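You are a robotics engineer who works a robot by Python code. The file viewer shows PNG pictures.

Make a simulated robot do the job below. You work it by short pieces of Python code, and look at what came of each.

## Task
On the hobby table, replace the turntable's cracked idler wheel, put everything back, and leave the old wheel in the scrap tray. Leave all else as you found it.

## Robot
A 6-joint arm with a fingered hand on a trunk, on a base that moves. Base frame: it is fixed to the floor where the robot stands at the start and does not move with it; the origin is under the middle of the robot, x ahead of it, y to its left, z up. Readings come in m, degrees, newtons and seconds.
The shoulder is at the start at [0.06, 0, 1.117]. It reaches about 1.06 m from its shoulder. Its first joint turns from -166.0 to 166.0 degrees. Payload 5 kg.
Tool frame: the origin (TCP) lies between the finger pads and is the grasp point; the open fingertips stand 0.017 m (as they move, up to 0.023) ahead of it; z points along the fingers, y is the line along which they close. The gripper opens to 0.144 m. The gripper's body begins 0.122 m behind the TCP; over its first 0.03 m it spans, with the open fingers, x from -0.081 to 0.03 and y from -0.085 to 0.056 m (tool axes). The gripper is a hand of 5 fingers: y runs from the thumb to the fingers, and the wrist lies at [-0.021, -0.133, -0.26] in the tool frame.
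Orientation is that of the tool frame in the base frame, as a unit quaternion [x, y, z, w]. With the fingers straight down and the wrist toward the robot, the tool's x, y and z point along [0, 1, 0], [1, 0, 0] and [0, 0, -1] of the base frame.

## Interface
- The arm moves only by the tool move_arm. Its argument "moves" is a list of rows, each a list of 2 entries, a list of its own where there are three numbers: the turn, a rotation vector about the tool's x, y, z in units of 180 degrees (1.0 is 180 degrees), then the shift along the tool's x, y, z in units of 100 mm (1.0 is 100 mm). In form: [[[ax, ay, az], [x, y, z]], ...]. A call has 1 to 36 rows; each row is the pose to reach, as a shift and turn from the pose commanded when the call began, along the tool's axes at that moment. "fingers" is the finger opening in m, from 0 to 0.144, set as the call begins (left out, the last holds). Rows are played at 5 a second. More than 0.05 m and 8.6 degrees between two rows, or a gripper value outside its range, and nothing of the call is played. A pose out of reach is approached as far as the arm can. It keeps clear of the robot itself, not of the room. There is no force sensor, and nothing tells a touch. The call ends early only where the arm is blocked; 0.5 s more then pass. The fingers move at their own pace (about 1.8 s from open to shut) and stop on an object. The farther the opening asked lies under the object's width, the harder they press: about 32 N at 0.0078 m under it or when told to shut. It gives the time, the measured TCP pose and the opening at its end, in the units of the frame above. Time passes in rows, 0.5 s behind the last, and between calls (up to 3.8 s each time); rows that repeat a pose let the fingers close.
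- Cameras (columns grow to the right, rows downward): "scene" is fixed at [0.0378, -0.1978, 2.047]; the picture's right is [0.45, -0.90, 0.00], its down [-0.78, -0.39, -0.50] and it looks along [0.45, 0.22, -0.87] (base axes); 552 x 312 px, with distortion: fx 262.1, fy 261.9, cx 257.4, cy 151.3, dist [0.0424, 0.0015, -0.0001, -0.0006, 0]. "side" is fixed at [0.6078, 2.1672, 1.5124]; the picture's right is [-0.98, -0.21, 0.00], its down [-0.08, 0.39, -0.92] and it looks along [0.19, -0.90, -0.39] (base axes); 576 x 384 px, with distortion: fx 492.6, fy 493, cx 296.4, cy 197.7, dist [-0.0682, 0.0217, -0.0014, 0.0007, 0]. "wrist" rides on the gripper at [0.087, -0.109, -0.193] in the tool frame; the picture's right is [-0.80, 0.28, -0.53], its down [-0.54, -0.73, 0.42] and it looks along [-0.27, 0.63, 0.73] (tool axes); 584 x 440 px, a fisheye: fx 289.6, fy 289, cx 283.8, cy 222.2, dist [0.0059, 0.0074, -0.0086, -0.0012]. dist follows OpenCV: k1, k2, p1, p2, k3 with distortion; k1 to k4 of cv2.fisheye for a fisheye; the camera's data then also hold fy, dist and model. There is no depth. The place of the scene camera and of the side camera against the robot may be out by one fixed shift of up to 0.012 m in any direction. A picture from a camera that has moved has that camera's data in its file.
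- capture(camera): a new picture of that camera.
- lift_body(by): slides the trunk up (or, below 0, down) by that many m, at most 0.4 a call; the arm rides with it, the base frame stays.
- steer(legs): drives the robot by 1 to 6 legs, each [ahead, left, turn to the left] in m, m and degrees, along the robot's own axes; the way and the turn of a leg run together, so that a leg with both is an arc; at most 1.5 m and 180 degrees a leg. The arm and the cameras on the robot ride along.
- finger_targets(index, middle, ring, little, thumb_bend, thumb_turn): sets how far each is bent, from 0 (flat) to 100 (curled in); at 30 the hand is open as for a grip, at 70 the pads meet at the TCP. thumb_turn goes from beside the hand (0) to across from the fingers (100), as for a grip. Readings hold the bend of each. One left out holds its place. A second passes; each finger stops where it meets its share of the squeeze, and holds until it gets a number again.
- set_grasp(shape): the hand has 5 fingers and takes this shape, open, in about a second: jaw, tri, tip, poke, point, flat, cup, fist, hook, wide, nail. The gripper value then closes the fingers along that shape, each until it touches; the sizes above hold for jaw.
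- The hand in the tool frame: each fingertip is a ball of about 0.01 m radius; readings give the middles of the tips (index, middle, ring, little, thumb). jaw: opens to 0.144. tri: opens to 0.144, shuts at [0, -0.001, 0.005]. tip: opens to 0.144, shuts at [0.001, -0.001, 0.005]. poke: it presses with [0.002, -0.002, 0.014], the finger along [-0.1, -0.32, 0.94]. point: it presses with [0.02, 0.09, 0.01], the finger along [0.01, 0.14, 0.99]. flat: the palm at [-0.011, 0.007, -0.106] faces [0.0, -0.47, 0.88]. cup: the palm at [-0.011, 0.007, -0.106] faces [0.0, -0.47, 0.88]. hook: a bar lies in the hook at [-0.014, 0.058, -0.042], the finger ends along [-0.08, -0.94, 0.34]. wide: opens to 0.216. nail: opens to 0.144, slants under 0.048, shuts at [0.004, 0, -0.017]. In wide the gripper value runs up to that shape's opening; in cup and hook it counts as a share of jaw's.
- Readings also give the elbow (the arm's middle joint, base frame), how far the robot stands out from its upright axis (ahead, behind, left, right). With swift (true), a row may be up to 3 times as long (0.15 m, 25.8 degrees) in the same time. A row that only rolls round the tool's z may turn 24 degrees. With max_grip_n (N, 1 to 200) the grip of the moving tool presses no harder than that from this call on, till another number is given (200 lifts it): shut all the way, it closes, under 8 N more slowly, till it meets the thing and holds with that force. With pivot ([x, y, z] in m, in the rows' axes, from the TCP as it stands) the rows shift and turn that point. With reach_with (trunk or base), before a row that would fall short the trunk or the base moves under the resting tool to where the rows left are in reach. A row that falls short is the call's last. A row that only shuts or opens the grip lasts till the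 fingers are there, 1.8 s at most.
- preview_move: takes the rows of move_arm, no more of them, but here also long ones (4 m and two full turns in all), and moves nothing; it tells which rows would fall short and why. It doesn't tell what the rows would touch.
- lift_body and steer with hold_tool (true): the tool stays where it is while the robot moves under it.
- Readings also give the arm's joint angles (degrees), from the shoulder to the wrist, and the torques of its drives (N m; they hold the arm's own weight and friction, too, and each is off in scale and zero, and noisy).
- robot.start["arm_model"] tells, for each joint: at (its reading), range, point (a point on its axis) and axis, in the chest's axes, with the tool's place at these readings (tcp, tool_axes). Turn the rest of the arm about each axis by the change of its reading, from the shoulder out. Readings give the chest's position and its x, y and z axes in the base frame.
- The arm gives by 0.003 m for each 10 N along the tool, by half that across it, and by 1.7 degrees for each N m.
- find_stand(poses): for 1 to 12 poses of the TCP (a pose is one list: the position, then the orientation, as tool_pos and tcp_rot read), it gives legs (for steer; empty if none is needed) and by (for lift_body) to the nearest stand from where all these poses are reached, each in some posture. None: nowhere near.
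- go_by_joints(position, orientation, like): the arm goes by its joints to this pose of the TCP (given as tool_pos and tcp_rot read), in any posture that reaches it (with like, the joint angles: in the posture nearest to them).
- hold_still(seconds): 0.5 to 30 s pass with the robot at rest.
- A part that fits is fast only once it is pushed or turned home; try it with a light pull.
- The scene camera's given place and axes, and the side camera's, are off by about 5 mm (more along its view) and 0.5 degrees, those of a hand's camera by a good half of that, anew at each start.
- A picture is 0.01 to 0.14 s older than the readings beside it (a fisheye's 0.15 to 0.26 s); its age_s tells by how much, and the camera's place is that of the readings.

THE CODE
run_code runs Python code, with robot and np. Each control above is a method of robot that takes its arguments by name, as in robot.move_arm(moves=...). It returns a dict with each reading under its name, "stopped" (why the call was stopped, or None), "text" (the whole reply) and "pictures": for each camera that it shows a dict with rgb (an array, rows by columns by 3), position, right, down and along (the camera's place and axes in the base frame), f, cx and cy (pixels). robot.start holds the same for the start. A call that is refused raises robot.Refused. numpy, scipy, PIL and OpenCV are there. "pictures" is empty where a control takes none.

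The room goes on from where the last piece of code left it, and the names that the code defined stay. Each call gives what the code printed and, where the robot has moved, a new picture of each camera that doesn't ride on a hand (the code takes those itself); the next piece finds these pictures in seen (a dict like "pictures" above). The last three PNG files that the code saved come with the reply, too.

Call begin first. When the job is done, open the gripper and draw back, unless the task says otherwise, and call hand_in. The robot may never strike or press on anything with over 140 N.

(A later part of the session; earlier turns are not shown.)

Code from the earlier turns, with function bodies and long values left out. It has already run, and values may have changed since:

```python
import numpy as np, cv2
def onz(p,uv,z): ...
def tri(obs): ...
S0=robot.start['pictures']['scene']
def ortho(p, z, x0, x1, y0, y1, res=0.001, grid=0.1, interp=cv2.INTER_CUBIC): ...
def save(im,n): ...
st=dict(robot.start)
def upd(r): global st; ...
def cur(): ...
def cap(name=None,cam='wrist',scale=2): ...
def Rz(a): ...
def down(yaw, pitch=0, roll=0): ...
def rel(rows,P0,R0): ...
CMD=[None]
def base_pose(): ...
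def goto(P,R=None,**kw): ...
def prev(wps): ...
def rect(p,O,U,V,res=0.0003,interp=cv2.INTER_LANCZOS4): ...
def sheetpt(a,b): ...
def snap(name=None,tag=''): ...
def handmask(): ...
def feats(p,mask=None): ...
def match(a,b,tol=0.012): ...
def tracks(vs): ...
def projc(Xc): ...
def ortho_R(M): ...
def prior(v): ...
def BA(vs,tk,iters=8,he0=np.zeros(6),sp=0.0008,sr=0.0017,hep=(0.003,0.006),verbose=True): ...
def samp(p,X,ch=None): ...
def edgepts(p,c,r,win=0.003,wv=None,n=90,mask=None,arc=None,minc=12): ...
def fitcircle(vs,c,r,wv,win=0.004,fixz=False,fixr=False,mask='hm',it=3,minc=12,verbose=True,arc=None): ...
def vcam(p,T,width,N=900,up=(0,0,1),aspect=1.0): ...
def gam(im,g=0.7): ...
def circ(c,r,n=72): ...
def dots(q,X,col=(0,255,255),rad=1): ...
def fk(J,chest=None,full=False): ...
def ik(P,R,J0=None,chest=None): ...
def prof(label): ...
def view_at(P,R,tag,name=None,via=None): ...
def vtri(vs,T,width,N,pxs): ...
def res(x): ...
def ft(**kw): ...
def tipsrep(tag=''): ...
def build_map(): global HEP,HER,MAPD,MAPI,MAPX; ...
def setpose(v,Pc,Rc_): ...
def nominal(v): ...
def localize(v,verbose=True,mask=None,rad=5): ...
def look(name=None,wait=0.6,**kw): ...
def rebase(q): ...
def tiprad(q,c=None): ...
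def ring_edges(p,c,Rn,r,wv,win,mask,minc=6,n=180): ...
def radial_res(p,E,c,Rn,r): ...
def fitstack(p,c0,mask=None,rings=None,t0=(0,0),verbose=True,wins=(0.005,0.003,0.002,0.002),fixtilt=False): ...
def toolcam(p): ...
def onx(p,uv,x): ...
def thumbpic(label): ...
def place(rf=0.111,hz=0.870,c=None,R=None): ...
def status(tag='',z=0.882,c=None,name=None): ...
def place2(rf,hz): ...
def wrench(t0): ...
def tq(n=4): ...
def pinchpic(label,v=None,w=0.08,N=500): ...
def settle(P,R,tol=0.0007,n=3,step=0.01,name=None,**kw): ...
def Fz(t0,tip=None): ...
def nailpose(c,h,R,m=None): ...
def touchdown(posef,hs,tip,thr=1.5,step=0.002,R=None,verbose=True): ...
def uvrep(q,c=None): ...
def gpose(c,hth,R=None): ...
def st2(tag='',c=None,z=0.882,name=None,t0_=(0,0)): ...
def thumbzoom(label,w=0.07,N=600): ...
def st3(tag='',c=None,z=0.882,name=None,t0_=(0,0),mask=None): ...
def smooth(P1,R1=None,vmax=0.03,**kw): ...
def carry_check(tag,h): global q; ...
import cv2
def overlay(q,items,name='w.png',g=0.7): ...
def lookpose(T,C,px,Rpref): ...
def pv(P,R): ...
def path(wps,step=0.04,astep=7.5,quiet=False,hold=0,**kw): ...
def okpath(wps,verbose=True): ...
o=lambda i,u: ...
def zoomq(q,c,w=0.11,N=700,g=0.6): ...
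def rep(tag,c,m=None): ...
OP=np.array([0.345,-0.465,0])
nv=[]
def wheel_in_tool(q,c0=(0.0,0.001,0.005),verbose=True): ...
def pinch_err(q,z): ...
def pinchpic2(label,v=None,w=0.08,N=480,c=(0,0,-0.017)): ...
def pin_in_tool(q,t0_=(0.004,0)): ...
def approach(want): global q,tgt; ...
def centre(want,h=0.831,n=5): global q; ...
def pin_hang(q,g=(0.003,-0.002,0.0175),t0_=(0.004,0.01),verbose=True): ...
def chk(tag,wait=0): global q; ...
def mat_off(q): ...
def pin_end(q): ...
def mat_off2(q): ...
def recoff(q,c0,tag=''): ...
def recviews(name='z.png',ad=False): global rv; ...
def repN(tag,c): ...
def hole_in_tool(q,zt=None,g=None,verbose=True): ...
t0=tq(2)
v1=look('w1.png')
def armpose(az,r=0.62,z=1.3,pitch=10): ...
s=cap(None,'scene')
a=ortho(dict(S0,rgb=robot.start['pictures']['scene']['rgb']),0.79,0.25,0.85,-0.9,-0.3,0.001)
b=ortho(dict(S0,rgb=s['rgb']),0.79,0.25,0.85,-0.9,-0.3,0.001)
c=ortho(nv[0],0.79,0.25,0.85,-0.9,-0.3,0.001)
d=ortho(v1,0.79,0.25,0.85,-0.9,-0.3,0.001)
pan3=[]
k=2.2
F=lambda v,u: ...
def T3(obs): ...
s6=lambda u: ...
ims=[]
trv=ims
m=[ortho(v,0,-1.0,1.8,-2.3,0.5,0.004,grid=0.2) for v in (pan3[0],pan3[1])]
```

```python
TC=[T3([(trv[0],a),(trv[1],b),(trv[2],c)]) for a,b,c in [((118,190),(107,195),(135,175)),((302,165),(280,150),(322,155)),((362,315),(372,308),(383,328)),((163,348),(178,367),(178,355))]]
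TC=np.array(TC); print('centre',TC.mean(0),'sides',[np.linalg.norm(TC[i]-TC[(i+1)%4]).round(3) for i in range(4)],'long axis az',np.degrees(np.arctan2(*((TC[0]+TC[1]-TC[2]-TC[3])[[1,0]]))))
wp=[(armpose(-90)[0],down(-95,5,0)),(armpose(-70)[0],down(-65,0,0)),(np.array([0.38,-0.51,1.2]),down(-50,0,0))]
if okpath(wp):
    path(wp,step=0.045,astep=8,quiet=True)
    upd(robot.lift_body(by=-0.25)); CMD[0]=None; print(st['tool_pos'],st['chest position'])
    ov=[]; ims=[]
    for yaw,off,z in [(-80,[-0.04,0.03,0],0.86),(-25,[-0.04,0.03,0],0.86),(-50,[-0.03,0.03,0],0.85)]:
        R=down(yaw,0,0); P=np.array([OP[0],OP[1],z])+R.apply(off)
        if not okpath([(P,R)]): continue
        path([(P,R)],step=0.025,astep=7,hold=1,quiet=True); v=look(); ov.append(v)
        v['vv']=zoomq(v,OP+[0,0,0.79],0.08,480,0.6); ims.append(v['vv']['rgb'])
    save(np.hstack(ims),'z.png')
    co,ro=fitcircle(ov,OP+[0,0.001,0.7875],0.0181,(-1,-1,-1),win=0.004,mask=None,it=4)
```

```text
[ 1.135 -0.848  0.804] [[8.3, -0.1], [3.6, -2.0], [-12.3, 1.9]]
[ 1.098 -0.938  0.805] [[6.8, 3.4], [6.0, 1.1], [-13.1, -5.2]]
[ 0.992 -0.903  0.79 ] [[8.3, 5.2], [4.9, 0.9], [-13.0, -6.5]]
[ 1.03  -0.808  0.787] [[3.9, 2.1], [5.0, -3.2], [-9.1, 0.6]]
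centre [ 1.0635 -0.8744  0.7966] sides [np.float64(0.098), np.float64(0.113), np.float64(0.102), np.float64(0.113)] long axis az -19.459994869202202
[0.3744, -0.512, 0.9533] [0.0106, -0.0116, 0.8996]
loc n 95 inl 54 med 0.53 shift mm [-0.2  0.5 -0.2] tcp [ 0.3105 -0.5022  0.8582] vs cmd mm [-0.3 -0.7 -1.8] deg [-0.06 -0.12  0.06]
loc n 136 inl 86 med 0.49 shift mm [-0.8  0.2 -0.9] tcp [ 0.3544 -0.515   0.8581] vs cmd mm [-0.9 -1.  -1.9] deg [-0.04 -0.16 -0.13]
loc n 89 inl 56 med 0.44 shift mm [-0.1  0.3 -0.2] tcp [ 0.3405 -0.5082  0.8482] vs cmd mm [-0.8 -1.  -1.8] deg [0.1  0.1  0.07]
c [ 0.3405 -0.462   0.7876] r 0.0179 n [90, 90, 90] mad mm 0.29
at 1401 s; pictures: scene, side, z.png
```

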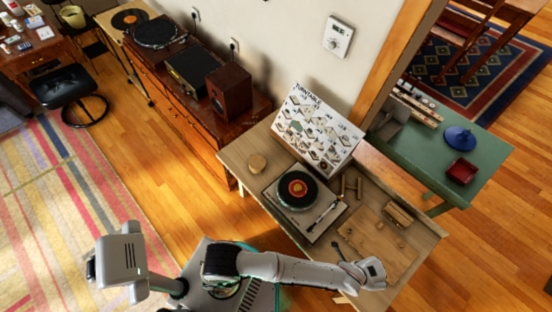

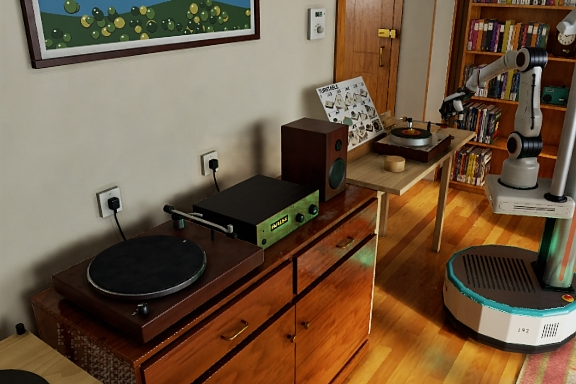

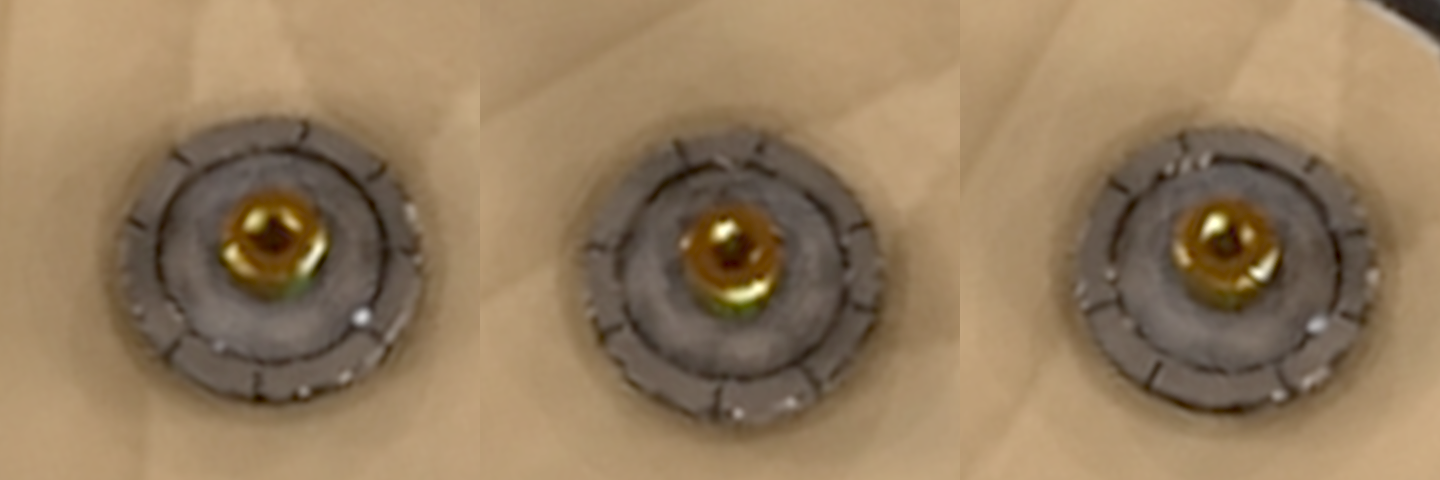

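```python
OW=np.r_[co[:2],0]; Ro=down(-50,1.5,0); midP=np.array([0.0012,-0.0005,0.005])
goto(nailpose(OW,0.85,Ro,midP),Ro,step=0.02,quiet=True)
upd(robot.set_grasp(shape='tip'))
goto(nailpose(OW,0.85,Ro,midP),Ro,hold=6,quiet=True,fingers=0.024,max_grip_n=6); print(st['fingertips'])
q=settle(nailpose(OW,0.82,Ro,midP),Ro,tol=0.0006,step=0.01)
def repP(tag,c):
    tq(2); F=Fz(t0,midP); q=look(wait=0,verbose=False); tw=q['T'][0]+q['T'][1].apply(q['tips'])
    print(tag,'F',F,'dev',((q['T'][0]-base_pose()[0])*1000).round(1),'w',st['width'],((tw[[0,4]]-c)*1000).round(1).tolist()); q['F']=F; return q
goto(nailpose(OW,0.808,Ro,midP),Ro,step=0.004,quiet=True); goto(nailpose(OW,0.805,Ro,midP),Ro,step=0.002,quiet=True); t0=tq(2)
for h in (0.802,0.8005,0.799,0.798,0.797):
    goto(nailpose(OW,h,Ro,midP),Ro,step=0.001,quiet=True); q=repP('h%.4f'%h,OW)
    if q['F'][2]>1.0: break
hO=h
save(zoomq(q,OW+[0,0,0.795],0.09,700,0.6)['rgb'],'z.png')
```

```text
[[0.0001, 0.0221, 0.0058], [-0.0121, -0.005, -0.0668], [-0.0354, -0.0108, -0.0786], [-0.0521, -0.0127, -0.0885], [-0.0001, -0.0225, 0.0038]]
  settle err mm [-0.3 -0.8 -1.9] deg [ 0.07  0.11 -0.1 ]
  settle err mm [0.7 0.6 0.5] deg [ 0.06  0.12 -0.12]
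  settle err mm [ 0.3 -0.7 -0. ] deg [-0.1  -0.51 -0.1 ]
h0.8020 F [ 0.1  0.1 -0. ] dev [ 0.4 -0.2  0.1] w 0.0225 [[14.1, -18.3, 802.0], [-14.7, 15.8, 802.6]]
h0.8005 F [-0.  -0.1  0.3] dev [ 0.3  0.1 -0.1] w 0.0224 [[14.0, -17.9, 800.3], [-14.8, 16.2, 800.8]]
h0.7990 F [0.9 0.6 0.9] dev [ 0.4 -0.6 -0.5] w 0.0245 [[13.7, -19.4, 799.3], [-16.1, 15.8, 799.3]]
h0.7980 F [2.  1.  1.2] dev [ 0.1 -1.1  0.1] w 0.0242 [[14.5, -18.7, 798.4], [-15.2, 14.8, 797.9]]
at 1420 s; pictures: scene, side, z.png
```

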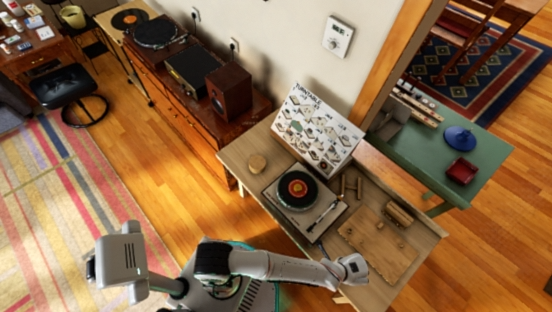

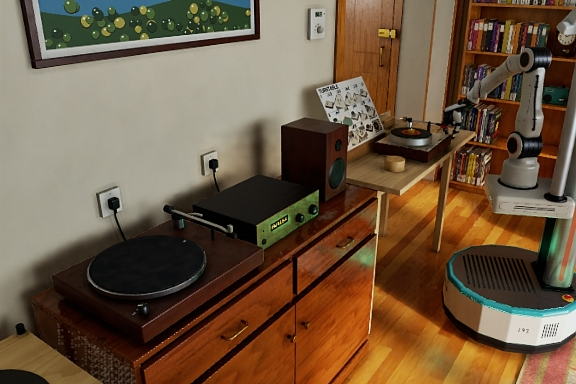

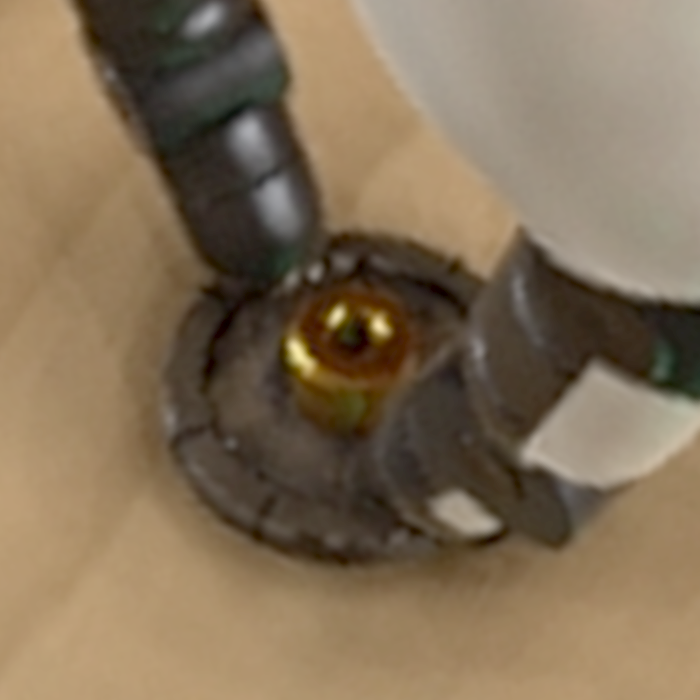

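```python
OWc=OW+[0.0006,0.0012,0]
goto(nailpose(OWc,0.7995,Ro,midP),Ro,step=0.001,quiet=True)
goto(nailpose(OWc,0.7975,Ro,midP),Ro,step=0.001,quiet=True); q=repP('centred',OW)
goto(nailpose(OWc,0.7975,Ro,midP),Ro,hold=6,quiet=True,fingers=0.0,max_grip_n=4); q=repP('4N',OW)
goto(nailpose(OWc,0.7975,Ro,midP),Ro,hold=2,quiet=True,max_grip_n=7); q=repP('7N',OW)
tz=lambda q: zoomq(q,q['T'][0]+q['T'][1].apply([0.001,0,0.012]),0.08,480,0.6)['rgb']
ims=[tz(q)]
goto(nailpose(OWc,0.804,Ro,midP),Ro,step=0.001,quiet=True); q=repP('lift',OW); ims.append(tz(q))
if st['width']>0.006:
    P=nailpose(OWc,0.806,Ro,midP)
    path([(P+d,Ro) for d in ([0.012,0,0],[-0.012,0,0],[0.012,0,0],[0,0.012,0],[0,-0.012,0],[0,0.012,0],[0,0,0.012],[0,0,0],[0,0,0.012],[0,0,0])],step=0.03,quiet=True)
    upd(robot.hold_still(seconds=5)); q=repP('shaken',OW); ims.append(tz(q))
save(np.hstack(ims),'z.png')
```

```text
centred F [0.2 0.7 2.9] dev [ 0.5 -0.8  1.5] w 0.0237 [[15.0, -16.1, 798.7], [-14.6, 17.6, 799.0]]
4N F [1.  0.4 2.9] dev [ 1.2 -0.6  1.2] w 0.0244 [[14.9, -16.7, 798.3], [-13.9, 17.9, 798.7]]
7N F [1.  0.6 2.8] dev [ 1.2 -0.6  1.3] w 0.0243 [[15.3, -15.8, 798.8], [-13.8, 17.9, 798.9]]
lift F [-0.6 -0.3  0.3] dev [ 0.9 -0.2 -0.4] w 0.0243 [[14.9, -15.4, 803.6], [-14.2, 18.2, 803.6]]
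shaken F [ 0.  -0.  -0.3] dev [ 0.3 -1.  -1.2] w 0.0243 [[14.4, -16.1, 804.8], [-14.9, 17.4, 804.9]]
at 1438 s; pictures: scene, side, z.png
```

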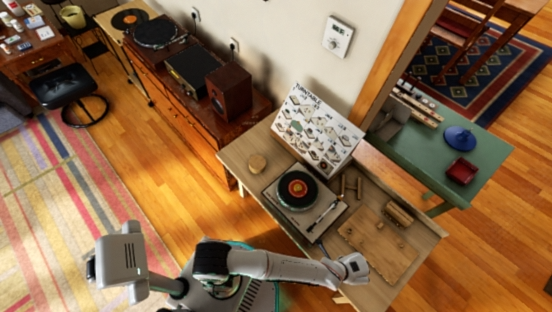

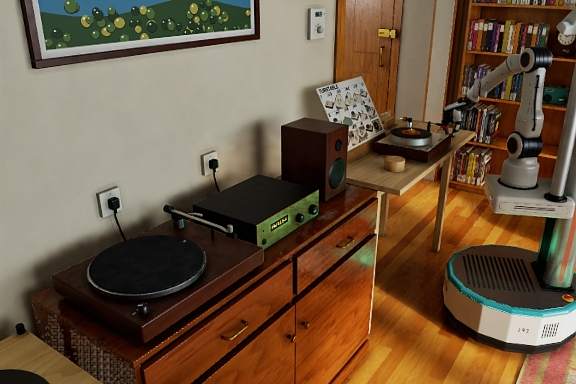

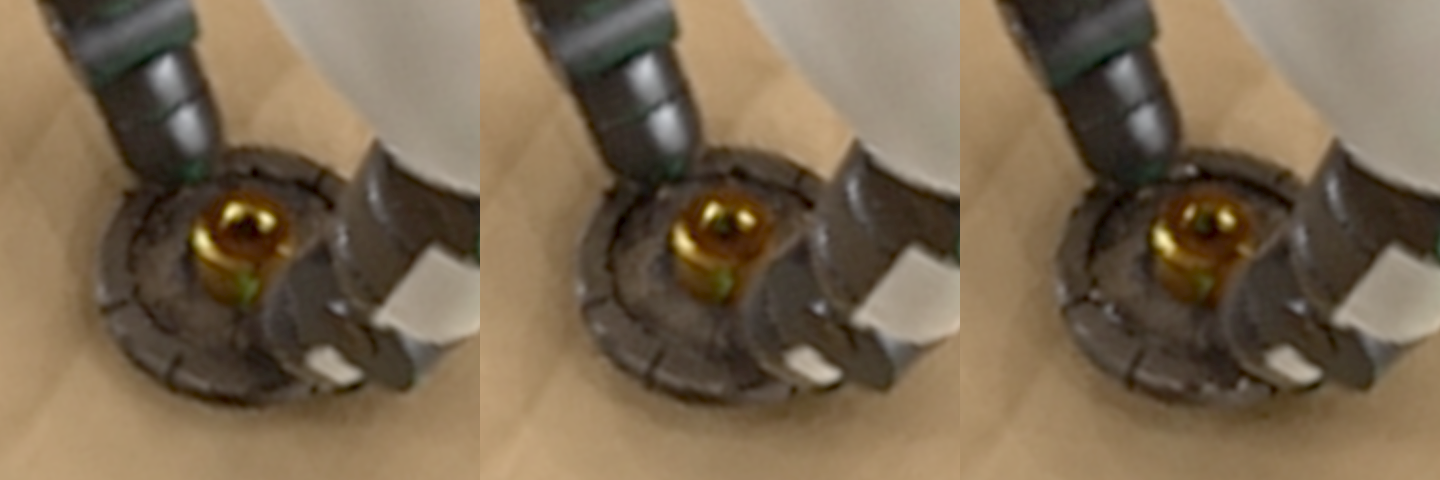

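```python
vv=vcam(toolcam(q),[0.001,0.002,0.012],0.075,1000,up=(0,0,-1)); vv['rgb']=gam(vv['rgb'],0.5)
dots(vv,np.array(st['fingertips'])[[0,4]],rad=4)
a,cz=wheel_in_tool(q,(0.001,0,0.016))
dots(vv,circ(a,0.025,48),(255,0,0),2); dots(vv,circ(a-[0,0,0.011],0.008,24),(0,255,0),2)
save(vv['rgb'],'z.png'); print(st['fingertips'],st['bend'],st['width'])
```

```text
wheel (z fixed) in tool mm [ 0.18 -1.68 15.94] r 16.64 | (r fixed) [ 1.98 -2.09 16.91] | world [ 0.3401 -0.4618  0.7939]
[[0.001, 0.0207, 0.0057], [-0.0119, -0.0049, -0.0826], [-0.0373, -0.0059, -0.0914], [-0.0527, -0.0078, -0.1], [0.0002, -0.0238, 0.0042]] [63.0, 100.0, 100.0, 100.0, 63.0, 100.0] 0.0243
at 1438 s; pictures: z.png
```

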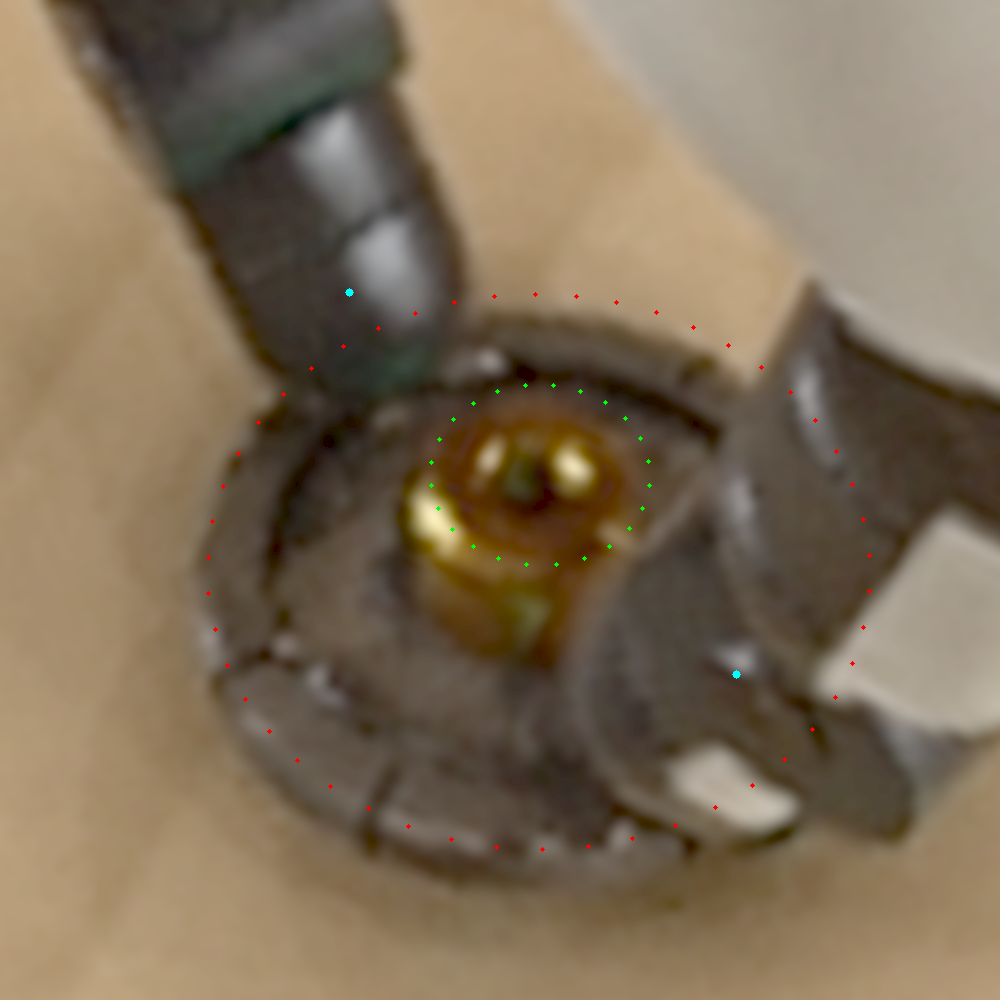

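```python
goto(nailpose(OWc,0.7995,Ro,midP),Ro,step=0.001,quiet=True)
goto(nailpose(OWc,0.7995,Ro,midP),Ro,hold=3,quiet=True,fingers=0.032,max_grip_n=5)
goto(nailpose(OWc,0.822,Ro,midP),Ro,step=0.004,quiet=True)
goto(nailpose(OWc,0.822,Ro,midP),Ro,hold=5,quiet=True,fingers=0.0185)
q=look(verbose=False); co,ro=fitcircle([q],OW+[0,0,0.7876],0.018,(-1,-1,-1),win=0.003,mask=None,fixz=True,it=4); print(st['fingertips'][0],st['fingertips'][4],st['width'])
OW=np.r_[co[:2],0]; tgt=OW.copy()
for h in (0.815,0.812,0.811):
    goto(nailpose(tgt,h,Ro,midP),Ro,step=0.003,hold=1,quiet=True); q=look(verbose=False,wait=0); e=q['T'][0]+q['T'][1].apply(midP)-OW; print((e*1000).round(1)); 
    if h>0.8115 or np.abs(e[:2]).max()>0.0005: tgt[:2]-=0.8*e[:2]
goto(nailpose(tgt,0.807,Ro,midP),Ro,step=0.002,quiet=True); t0=tq(2)
for h in (0.804,0.802,0.8005,0.799,0.798):
    goto(nailpose(tgt,h,Ro,midP),Ro,step=0.001,quiet=True); q=repP('h%.4f'%h,OW)
    if q['F'][2]>1.2: break
hO=h; ims=[tz(q)]
goto(nailpose(tgt,hO,Ro,midP),Ro,hold=6,quiet=True,fingers=0.0,max_grip_n=4); q=repP('4N',OW); ims.append(tz(q))
goto(nailpose(tgt,hO,Ro,midP),Ro,hold=2,quiet=True,max_grip_n=7); q=repP('7N',OW); ims.append(tz(q))
save(np.hstack(ims),'z.png')
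```

```text
c [ 0.3425 -0.4616  0.7876] r 0.0179 n [61] mad mm 0.54
[0.0008, 0.019, 0.0058] [0.0001, -0.0209, 0.0035] 0.0188
[ -0.3  -1.2 814. ]
[ -0.1  -0.7 812.2]
[  0.3   0.6 811. ]
h0.8040 F [ 0.1 -0.1 -0. ] dev [ 1.  -0.8 -0.5] w 0.0188 [[13.4, -14.9, 803.3], [-12.9, 15.2, 804.4]]
h0.8020 F [ 0.2  0.1 -0.2] dev [ 0.1  1.1 -0.5] w 0.0188 [[12.6, -13.0, 801.3], [-13.8, 17.1, 802.4]]
h0.8005 F [ 0.1 -0.4  2.8] dev [0.4 0.3 0.6] w 0.0189 [[12.8, -13.8, 800.9], [-13.5, 16.3, 802.0]]
4N F [-0.3  0.6  2.4] dev [0.2 0.9 0.5] w 0.0103 [[9.7, -8.9, 800.2], [-11.3, 13.6, 801.2]]
7N F [-0.7  0.5  2.7] dev [0.2 0.6 1. ] w 0.0093 [[8.9, -9.0, 801.9], [-10.8, 13.1, 800.7]]
at 1459 s; pictures: scene, side, z.png
```

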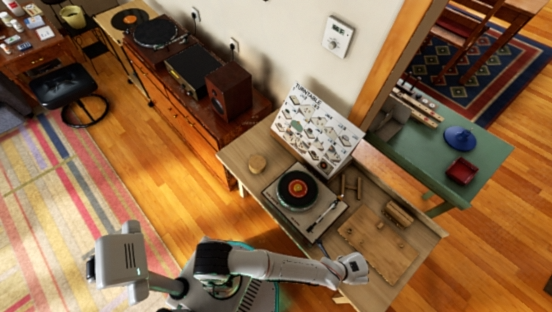

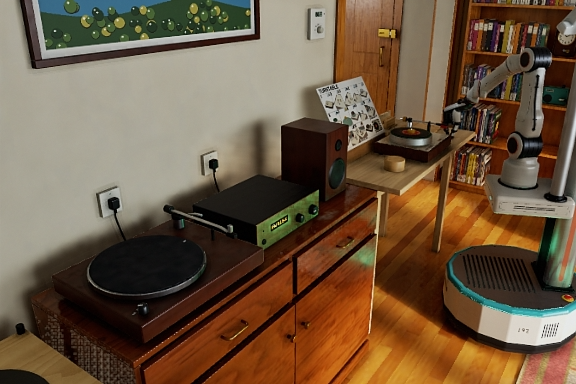

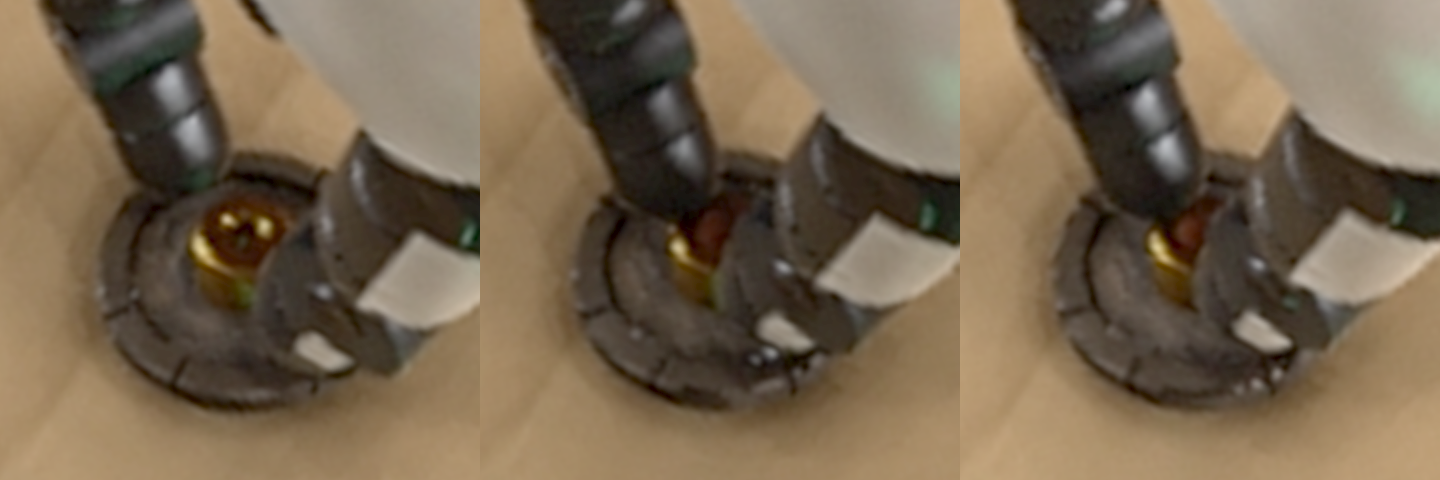

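```python
ims=[tz(q)]
goto(nailpose(tgt,0.806,Ro,midP),Ro,step=0.001,quiet=True); q=repP('lift',OW); ims.append(tz(q))
upd(robot.hold_still(seconds=3)); q=repP('3 s',OW); ims.append(tz(q))
save(np.hstack(ims),'z.png')
```

```text
lift F [-0.  -0.4  0.2] dev [ 0.5  0.9 -1.2] w 0.0096 [[9.1, -8.7, 805.2], [-10.0, 13.0, 804.5]]
3 s F [-0.  -0.1 -0.2] dev [ 0.5  1.2 -1.1] w 0.0097 [[9.1, -8.4, 805.3], [-10.0, 13.3, 804.6]]
at 1465 s; pictures: scene, side, z.png
```

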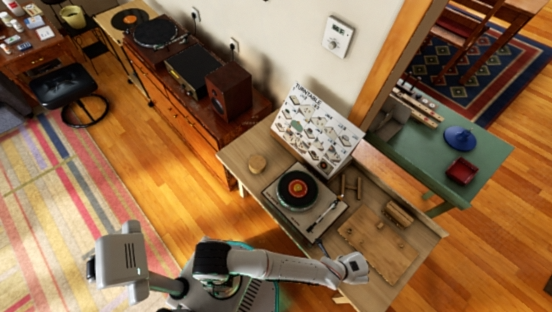

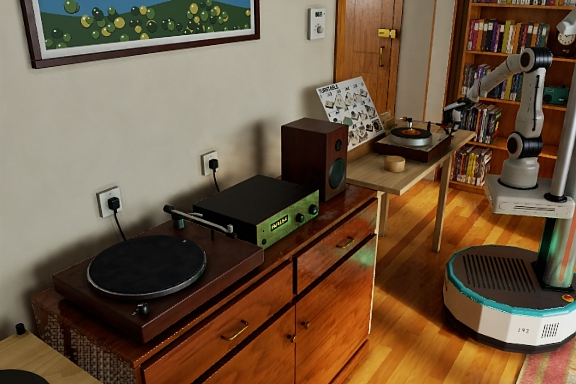

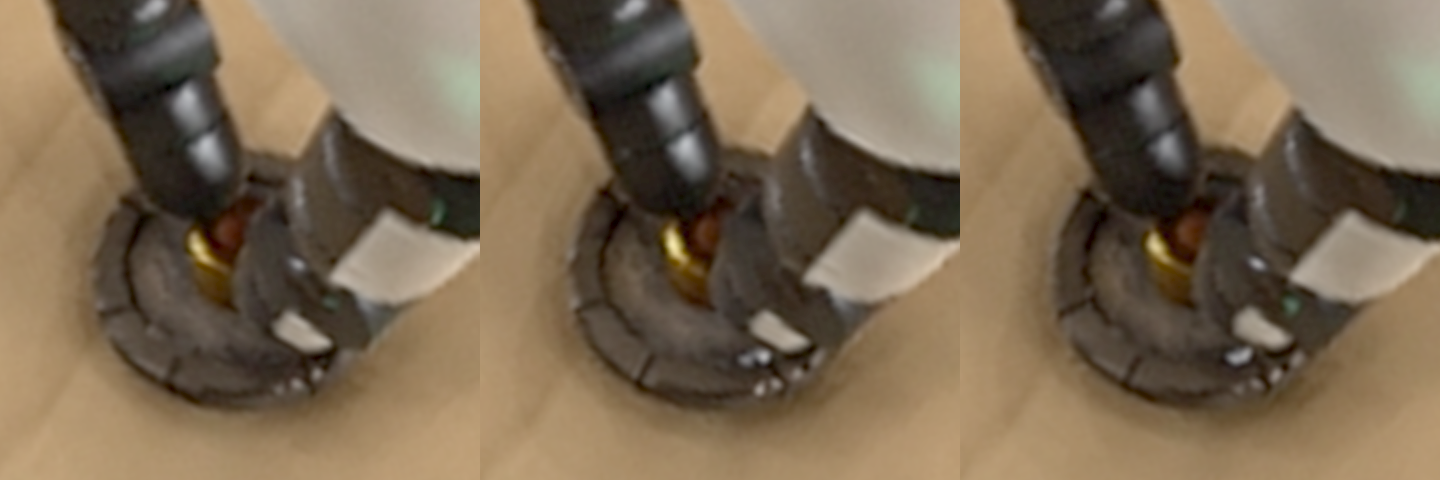

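```python
def shift(a,b):
    g=lambda im: cv2.cvtColor(im,cv2.COLOR_RGB2GRAY).astype(np.float32)
    t=g(a)[215:400,95:230]; r=cv2.matchTemplate(g(b)[175:440,55:270],t,cv2.TM_CCOEFF_NORMED); _,m,_,l=cv2.minMaxLoc(r); return ((np.array(l)-40)/6).round(2),round(m,2)
refim=tz(q); P=nailpose(tgt,0.807,Ro,midP); ims=[refim]
for k in range(3):
    path([(P+d,Ro) for d in ([0.015,0,0],[-0.015,0,0],[0.015,0,0],[0,0.015,0],[0,-0.015,0],[0,0.015,0],[0,0,0.02],[0,0,0],[0,0,0.02],[0,0,0])]*2,step=0.04,quiet=True)
    upd(robot.hold_still(seconds=6)); q=repP('round %d'%k,OW); print('   wheel shift in hand mm',shift(refim,tz(q)))
    if st['width']<0.006: break
ims.append(tz(q)); save(np.hstack(ims),'z.png')
```

```text
round 0 F [-0.2 -0.3  0. ] dev [-0.7  2.1 -0.3] w 0.0062 [[8.5, -8.5, 805.6], [-10.6, 14.0, 806.2]]
   wheel shift in hand mm (array([0.  , 0.67]), 0.93)
round 1 F [ 0.6 -0.6  2.8] dev [ 1.3 -1.2  0.9] w 0.0002 [[7.7, -5.2, 807.5], [-4.8, 4.3, 808.7]]
   wheel shift in hand mm (array([1.5, 5. ]), 0.86)
at 1488 s; pictures: scene, side, z.png
```

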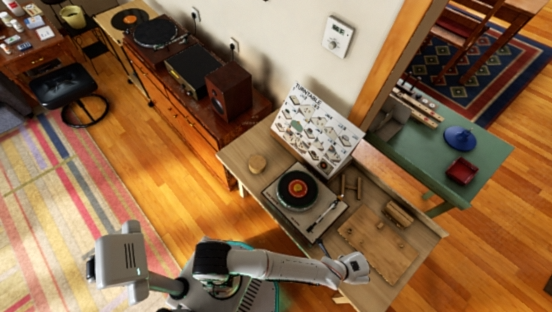

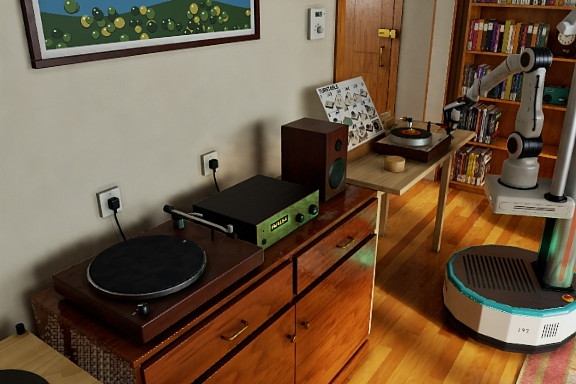

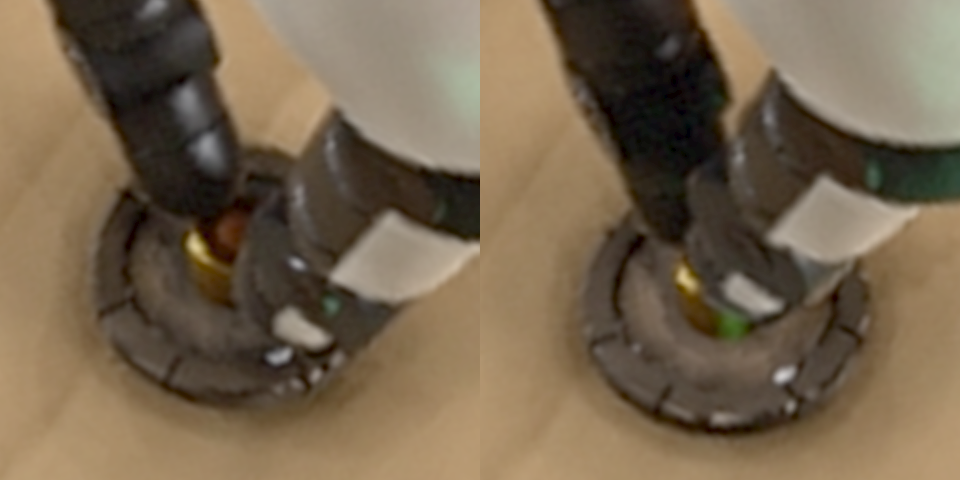

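```python
goto(nailpose(tgt,0.85,Ro,midP),Ro,step=0.005,quiet=True)
upd(robot.set_grasp(shape='nail'))
Ro=down(-50,1,0); midN2=np.array([0.0035,-0.0006,-0.0168])
goto(np.r_[OW[:2],0.835]+Ro.apply([-0.03,0.02,0]),Ro,hold=6,quiet=True,fingers=0.026,max_grip_n=6); print(st['fingertips'][0],st['fingertips'][4],st['width'])
v=look(); co,ro=fitcircle([v],OW+[0,0,0.7876],0.018,(-1,-1,-1),win=0.004,mask=None,fixz=True,it=4)
vv=zoomq(v,co,0.08,480,0.6); dots(vv,circ(co,ro,36),(0,255,0)); ims=[vv['rgb']]
OW=np.r_[co[:2],0]; tgt=OW.copy(); midP=midN2
goto(nailpose(tgt,0.84,Ro,midP),Ro,step=0.015,quiet=True)
for h in (0.82,0.814,0.812):
    goto(nailpose(tgt,h,Ro,midP),Ro,step=0.005,hold=1,quiet=True); q=look(verbose=False,wait=0); e=q['T'][0]+q['T'][1].apply(midP)-OW; print((e*1000).round(1)); 
    if h>0.813 or np.abs(e[:2]).max()>0.0005: tgt[:2]-=0.8*e[:2]
goto(nailpose(tgt,0.807,Ro,midP),Ro,step=0.002,quiet=True); t0=tq(2)
for h in (0.804,0.802,0.8005,0.799,0.798,0.797):
    goto(nailpose(tgt,h,Ro,midP),Ro,step=0.001,quiet=True); q=repP('h%.4f'%h,OW)
    if q['F'][2]>1.2: break
tz=lambda q: zoomq(q,q['T'][0]+q['T'][1].apply([0.003,0,-0.009]),0.08,480,0.6)['rgb']
hO=h; ims.append(tz(q))
goto(nailpose(tgt,hO+0.0005,Ro,midP),Ro,hold=6,quiet=True,fingers=0.0,max_grip_n=5); q=repP('5N',OW); ims.append(tz(q))
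save(np.hstack(ims),'z.png')
```

```text
[0.003, 0.0236, -0.0161] [0.0035, -0.0268, -0.0185] 0.0283
loc n 91 inl 53 med 0.45 shift mm [ 0.  -0.3 -0.6] tcp [ 0.3313 -0.4976  0.8344] vs cmd mm [-1.1 -1.3 -0.9] deg [-0.01 -0.3   0.22]
c [ 0.3433 -0.4607  0.7876] r 0.0179 n [89] mad mm 0.21
[ -0.7  -0.7 820.2]
[  0.2  -0.5 814.1]
[  0.3   0.2 811.9]
h0.8040 F [ 0.6  0.5 -0.4] dev [ 0.7  0.  -0.5] w 0.0271 [[17.4, -18.5, 802.3], [-15.6, 18.8, 804.2]]
h0.8020 F [ 0.3  0.7 -0.1] dev [ 1.   0.2 -1.7] w 0.0271 [[17.6, -18.4, 799.2], [-15.4, 19.0, 801.0]]
h0.8005 F [ 0.6  0.3 -0.3] dev [ 0.7  0.5 -0.4] w 0.0271 [[17.3, -18.1, 798.9], [-15.7, 19.3, 800.7]]
h0.7990 F [2.6 2.3 2.1] dev [0.7 0.4 0.1] w 0.0256 [[15.5, -16.5, 799.1], [-14.7, 18.3, 799.8]]
5N F [1.5 1.7 1.8] dev [ 0.5  0.5 -0.2] w 0.0083 [[10.1, -7.1, 799.6], [-10.7, 14.6, 799.1]]
at 1511 s; pictures: scene, side, z.png
```

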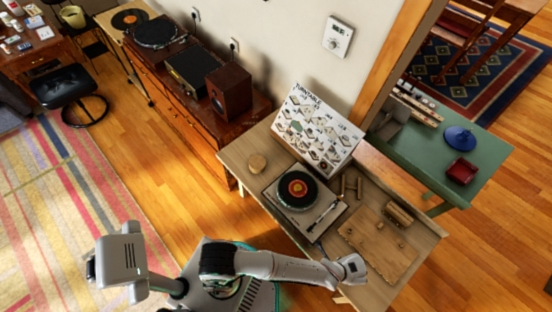

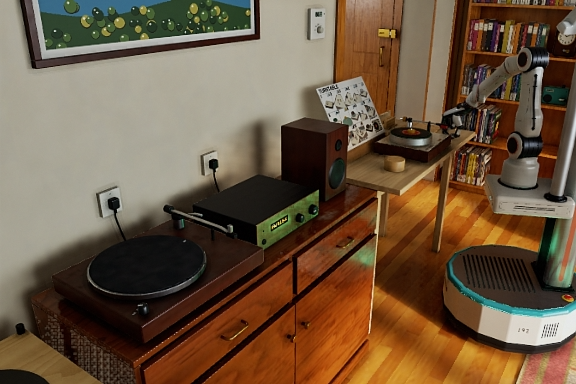

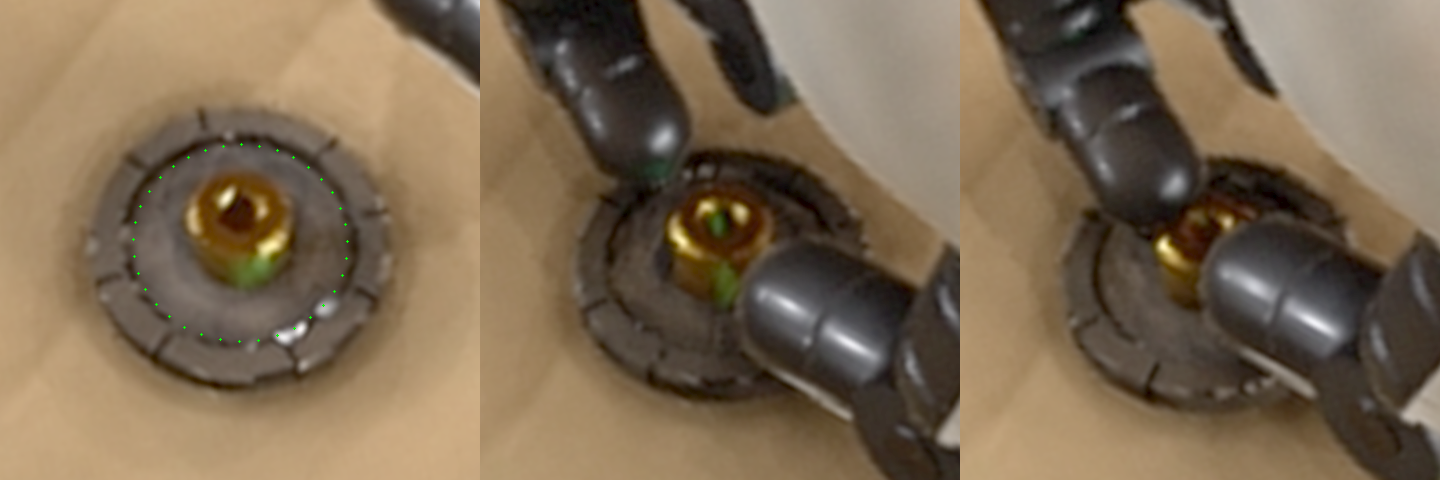

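```python
goto(nailpose(tgt,0.805,Ro,midP),Ro,step=0.001,quiet=True); q=repP('lift',OW)
refim=tz(q); P=nailpose(tgt,0.805,Ro,midP); ims=[refim]
if st['width']>0.005:
  for k in range(3):
    path([(P+d,Ro) for d in ([0.012,0,0],[-0.012,0,0],[0.012,0,0],[0,0.012,0],[0,-0.012,0],[0,0.012,0],[0,0,0.008],[0,0,0],[0,0,0.008],[0,0,0])]*2,step=0.04,quiet=True)
    upd(robot.hold_still(seconds=6)); q=repP('round %d'%k,OW); sh=shift(refim,tz(q)); print('   wheel shift in hand mm',sh)
    if st['width']<0.005 or np.abs(sh[0]).max()>0.6: break
ims.append(tz(q)); save(np.hstack(ims),'z.png')
```

```text
lift F [ 0.1  0.  -0. ] dev [ 0.1  0.4 -1.2] w 0.0081 [[11.2, -8.3, 801.9], [-11.1, 14.6, 803.7]]
round 0 F [ 0.7  0.2 -0.4] dev [ 1.7 -0.9 -1.6] w 0.0084 [[11.7, -8.8, 802.5], [-10.8, 14.1, 802.7]]
   wheel shift in hand mm (array([-0.67,  0.  ]), 0.89)
at 1526 s; pictures: scene, side, z.png
```

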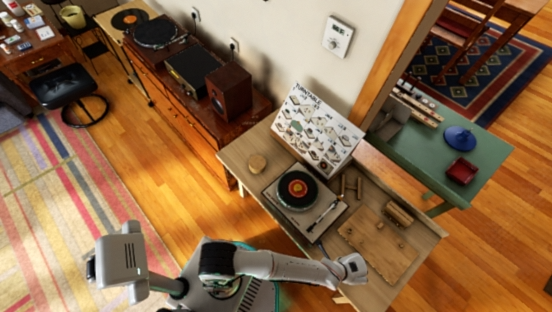

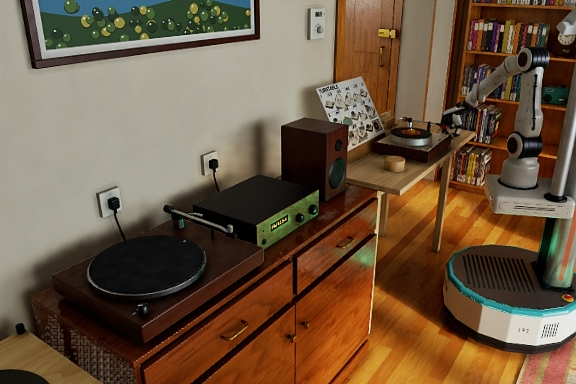

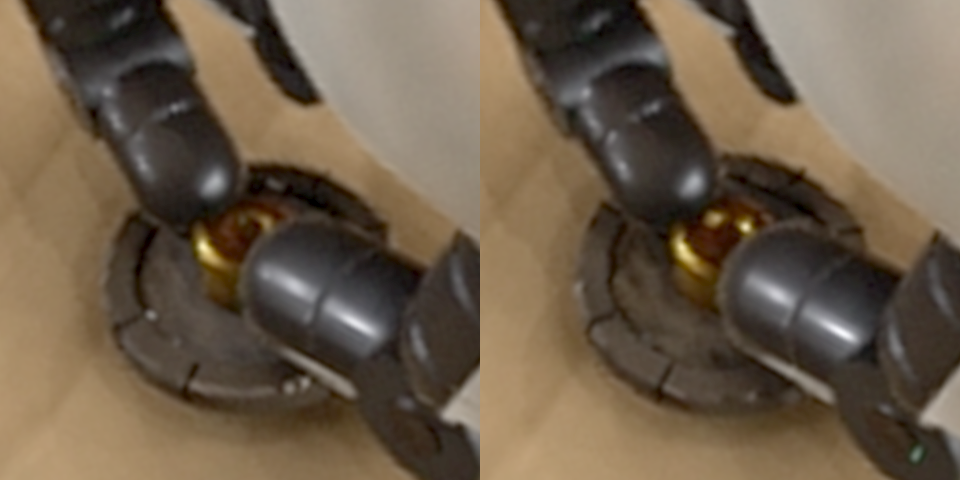

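```python
va1=q
smooth(nailpose(tgt+[0.04,0,0],0.835,Ro,midP),Ro,vmax=0.04); q=repP('up',OW); print(shift(refim,tz(q)))
vs=[va1,q,ov[0],ov[1]]; ims=[]
for v in vs:
    v['vv']=zoomq(v,[0.499,-0.444,0.805],0.07,360,0.8); ims.append(v['vv']['rgb'])
save(np.hstack(ims),'z.png')
```

```text
up F [ 0.1 -0.4 -1.3] dev [ 0.  -0.5 -0.5] w 0.0087 [[50.4, -9.3, 834.0], [29.1, 14.2, 835.1]]
(array([-0.5 , -0.17]), 0.88)
at 1529 s; pictures: scene, side, z.png
```

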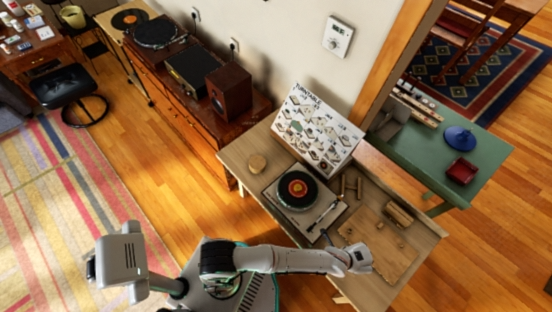

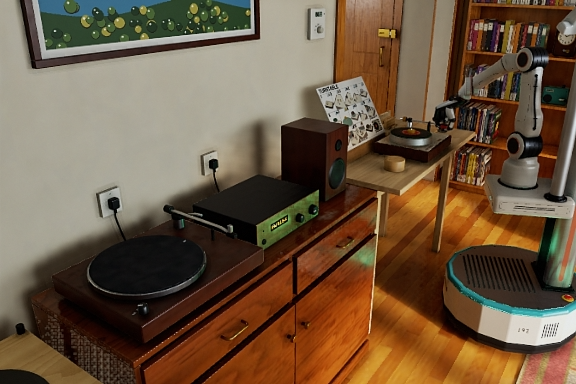

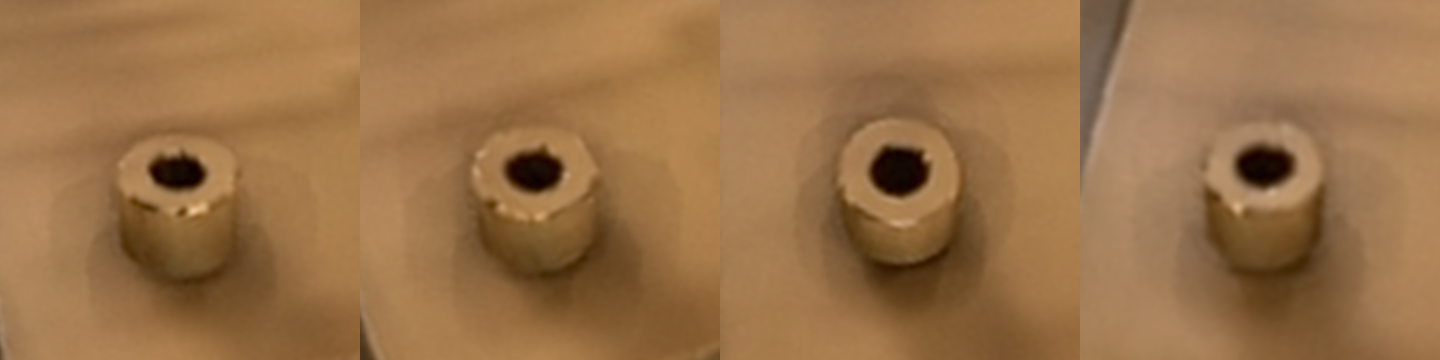

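```python
SK=T3([(vs[0]['vv'],(178,172)),(vs[1]['vv'],(175,171)),(vs[2]['vv'],(181,169)),(vs[3]['vv'],(185,165))])
zS=SK[2]; SK=np.r_[SK[:2],0]; Rk=down(-35,1,0); mW=np.array([0.0035,-0.002,-0.0168])
hk=zS+(0.7993-0.7805)
wp=[(nailpose(SK,0.845,Rk,mW),Rk)]
if okpath(wp+[(nailpose(SK,hk,Rk,mW),Rk)]):
    smooth(*wp[0],vmax=0.05); q=repP('over',SK); print(shift(refim,tz(q)))
    e=q['T'][0]+q['T'][1].apply(mW)-SK; tgt=SK.copy(); tgt[:2]-=e[:2]
    goto(nailpose(tgt,hk+0.005,Rk,mW),Rk,step=0.003,quiet=True); t0=tq(2)
    for h in hk+np.array([0.0025,0.001,-0.0005,-0.002,-0.0035]):
        goto(nailpose(tgt,h,Rk,mW),Rk,step=0.001,quiet=True); q=repP('h%.4f'%h,SK)
        if q['F'][2]>1.0: break
    ims=[tz(q)]; hk2=h
    if q['F'][2]>1.0:
        goto(nailpose(tgt,h+0.001,Rk,mW),Rk,hold=2,quiet=True,max_grip_n=2)
        goto(nailpose(tgt,h+0.003,Rk,mW),Rk,step=0.001,hold=2,quiet=True,fingers=0.022,max_grip_n=6)
        goto(nailpose(tgt,h+0.04,Rk,mW),Rk,step=0.005,quiet=True); q=look(); ims.append(zoomq(q,SK+[0,0,zS+0.007],0.08,480,0.6)['rgb'])
    save(np.hstack(ims),'z.png')
```

```text
[ 0.502 -0.445  0.805] [[-0.2, -1.0], [0.8, -1.6], [-0.6, -2.1], [-1.1, 4.3]]
over F [ 4.8  2.  -6.5] dev [ 0.3 -0.1  0.3] w 0.0087 [[13.5, -7.7, 844.9], [-14.0, 8.9, 846.2]]
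(array([-0.5 , -0.33]), 0.87)
h0.8260 F [0.8 0.6 0.5] dev [-0.  -0.8  0.4] w 0.0089 [[13.1, -8.4, 826.0], [-13.7, 9.8, 827.8]]
h0.8245 F [1.9 0.  2.2] dev [-0.2 -0.3  1.4] w 0.0087 [[12.7, -8.4, 824.0], [-14.8, 9.6, 826.1]]
loc n 124 inl 78 med 0.42 shift mm [ 0.7 -0.2 -0.3] tcp [ 0.5017 -0.4498  0.8478] vs cmd mm [ 0.2 -0.2  0. ] deg [-0.04 -0.45  0.11]
at 1546 s; pictures: scene, side, z.png
```

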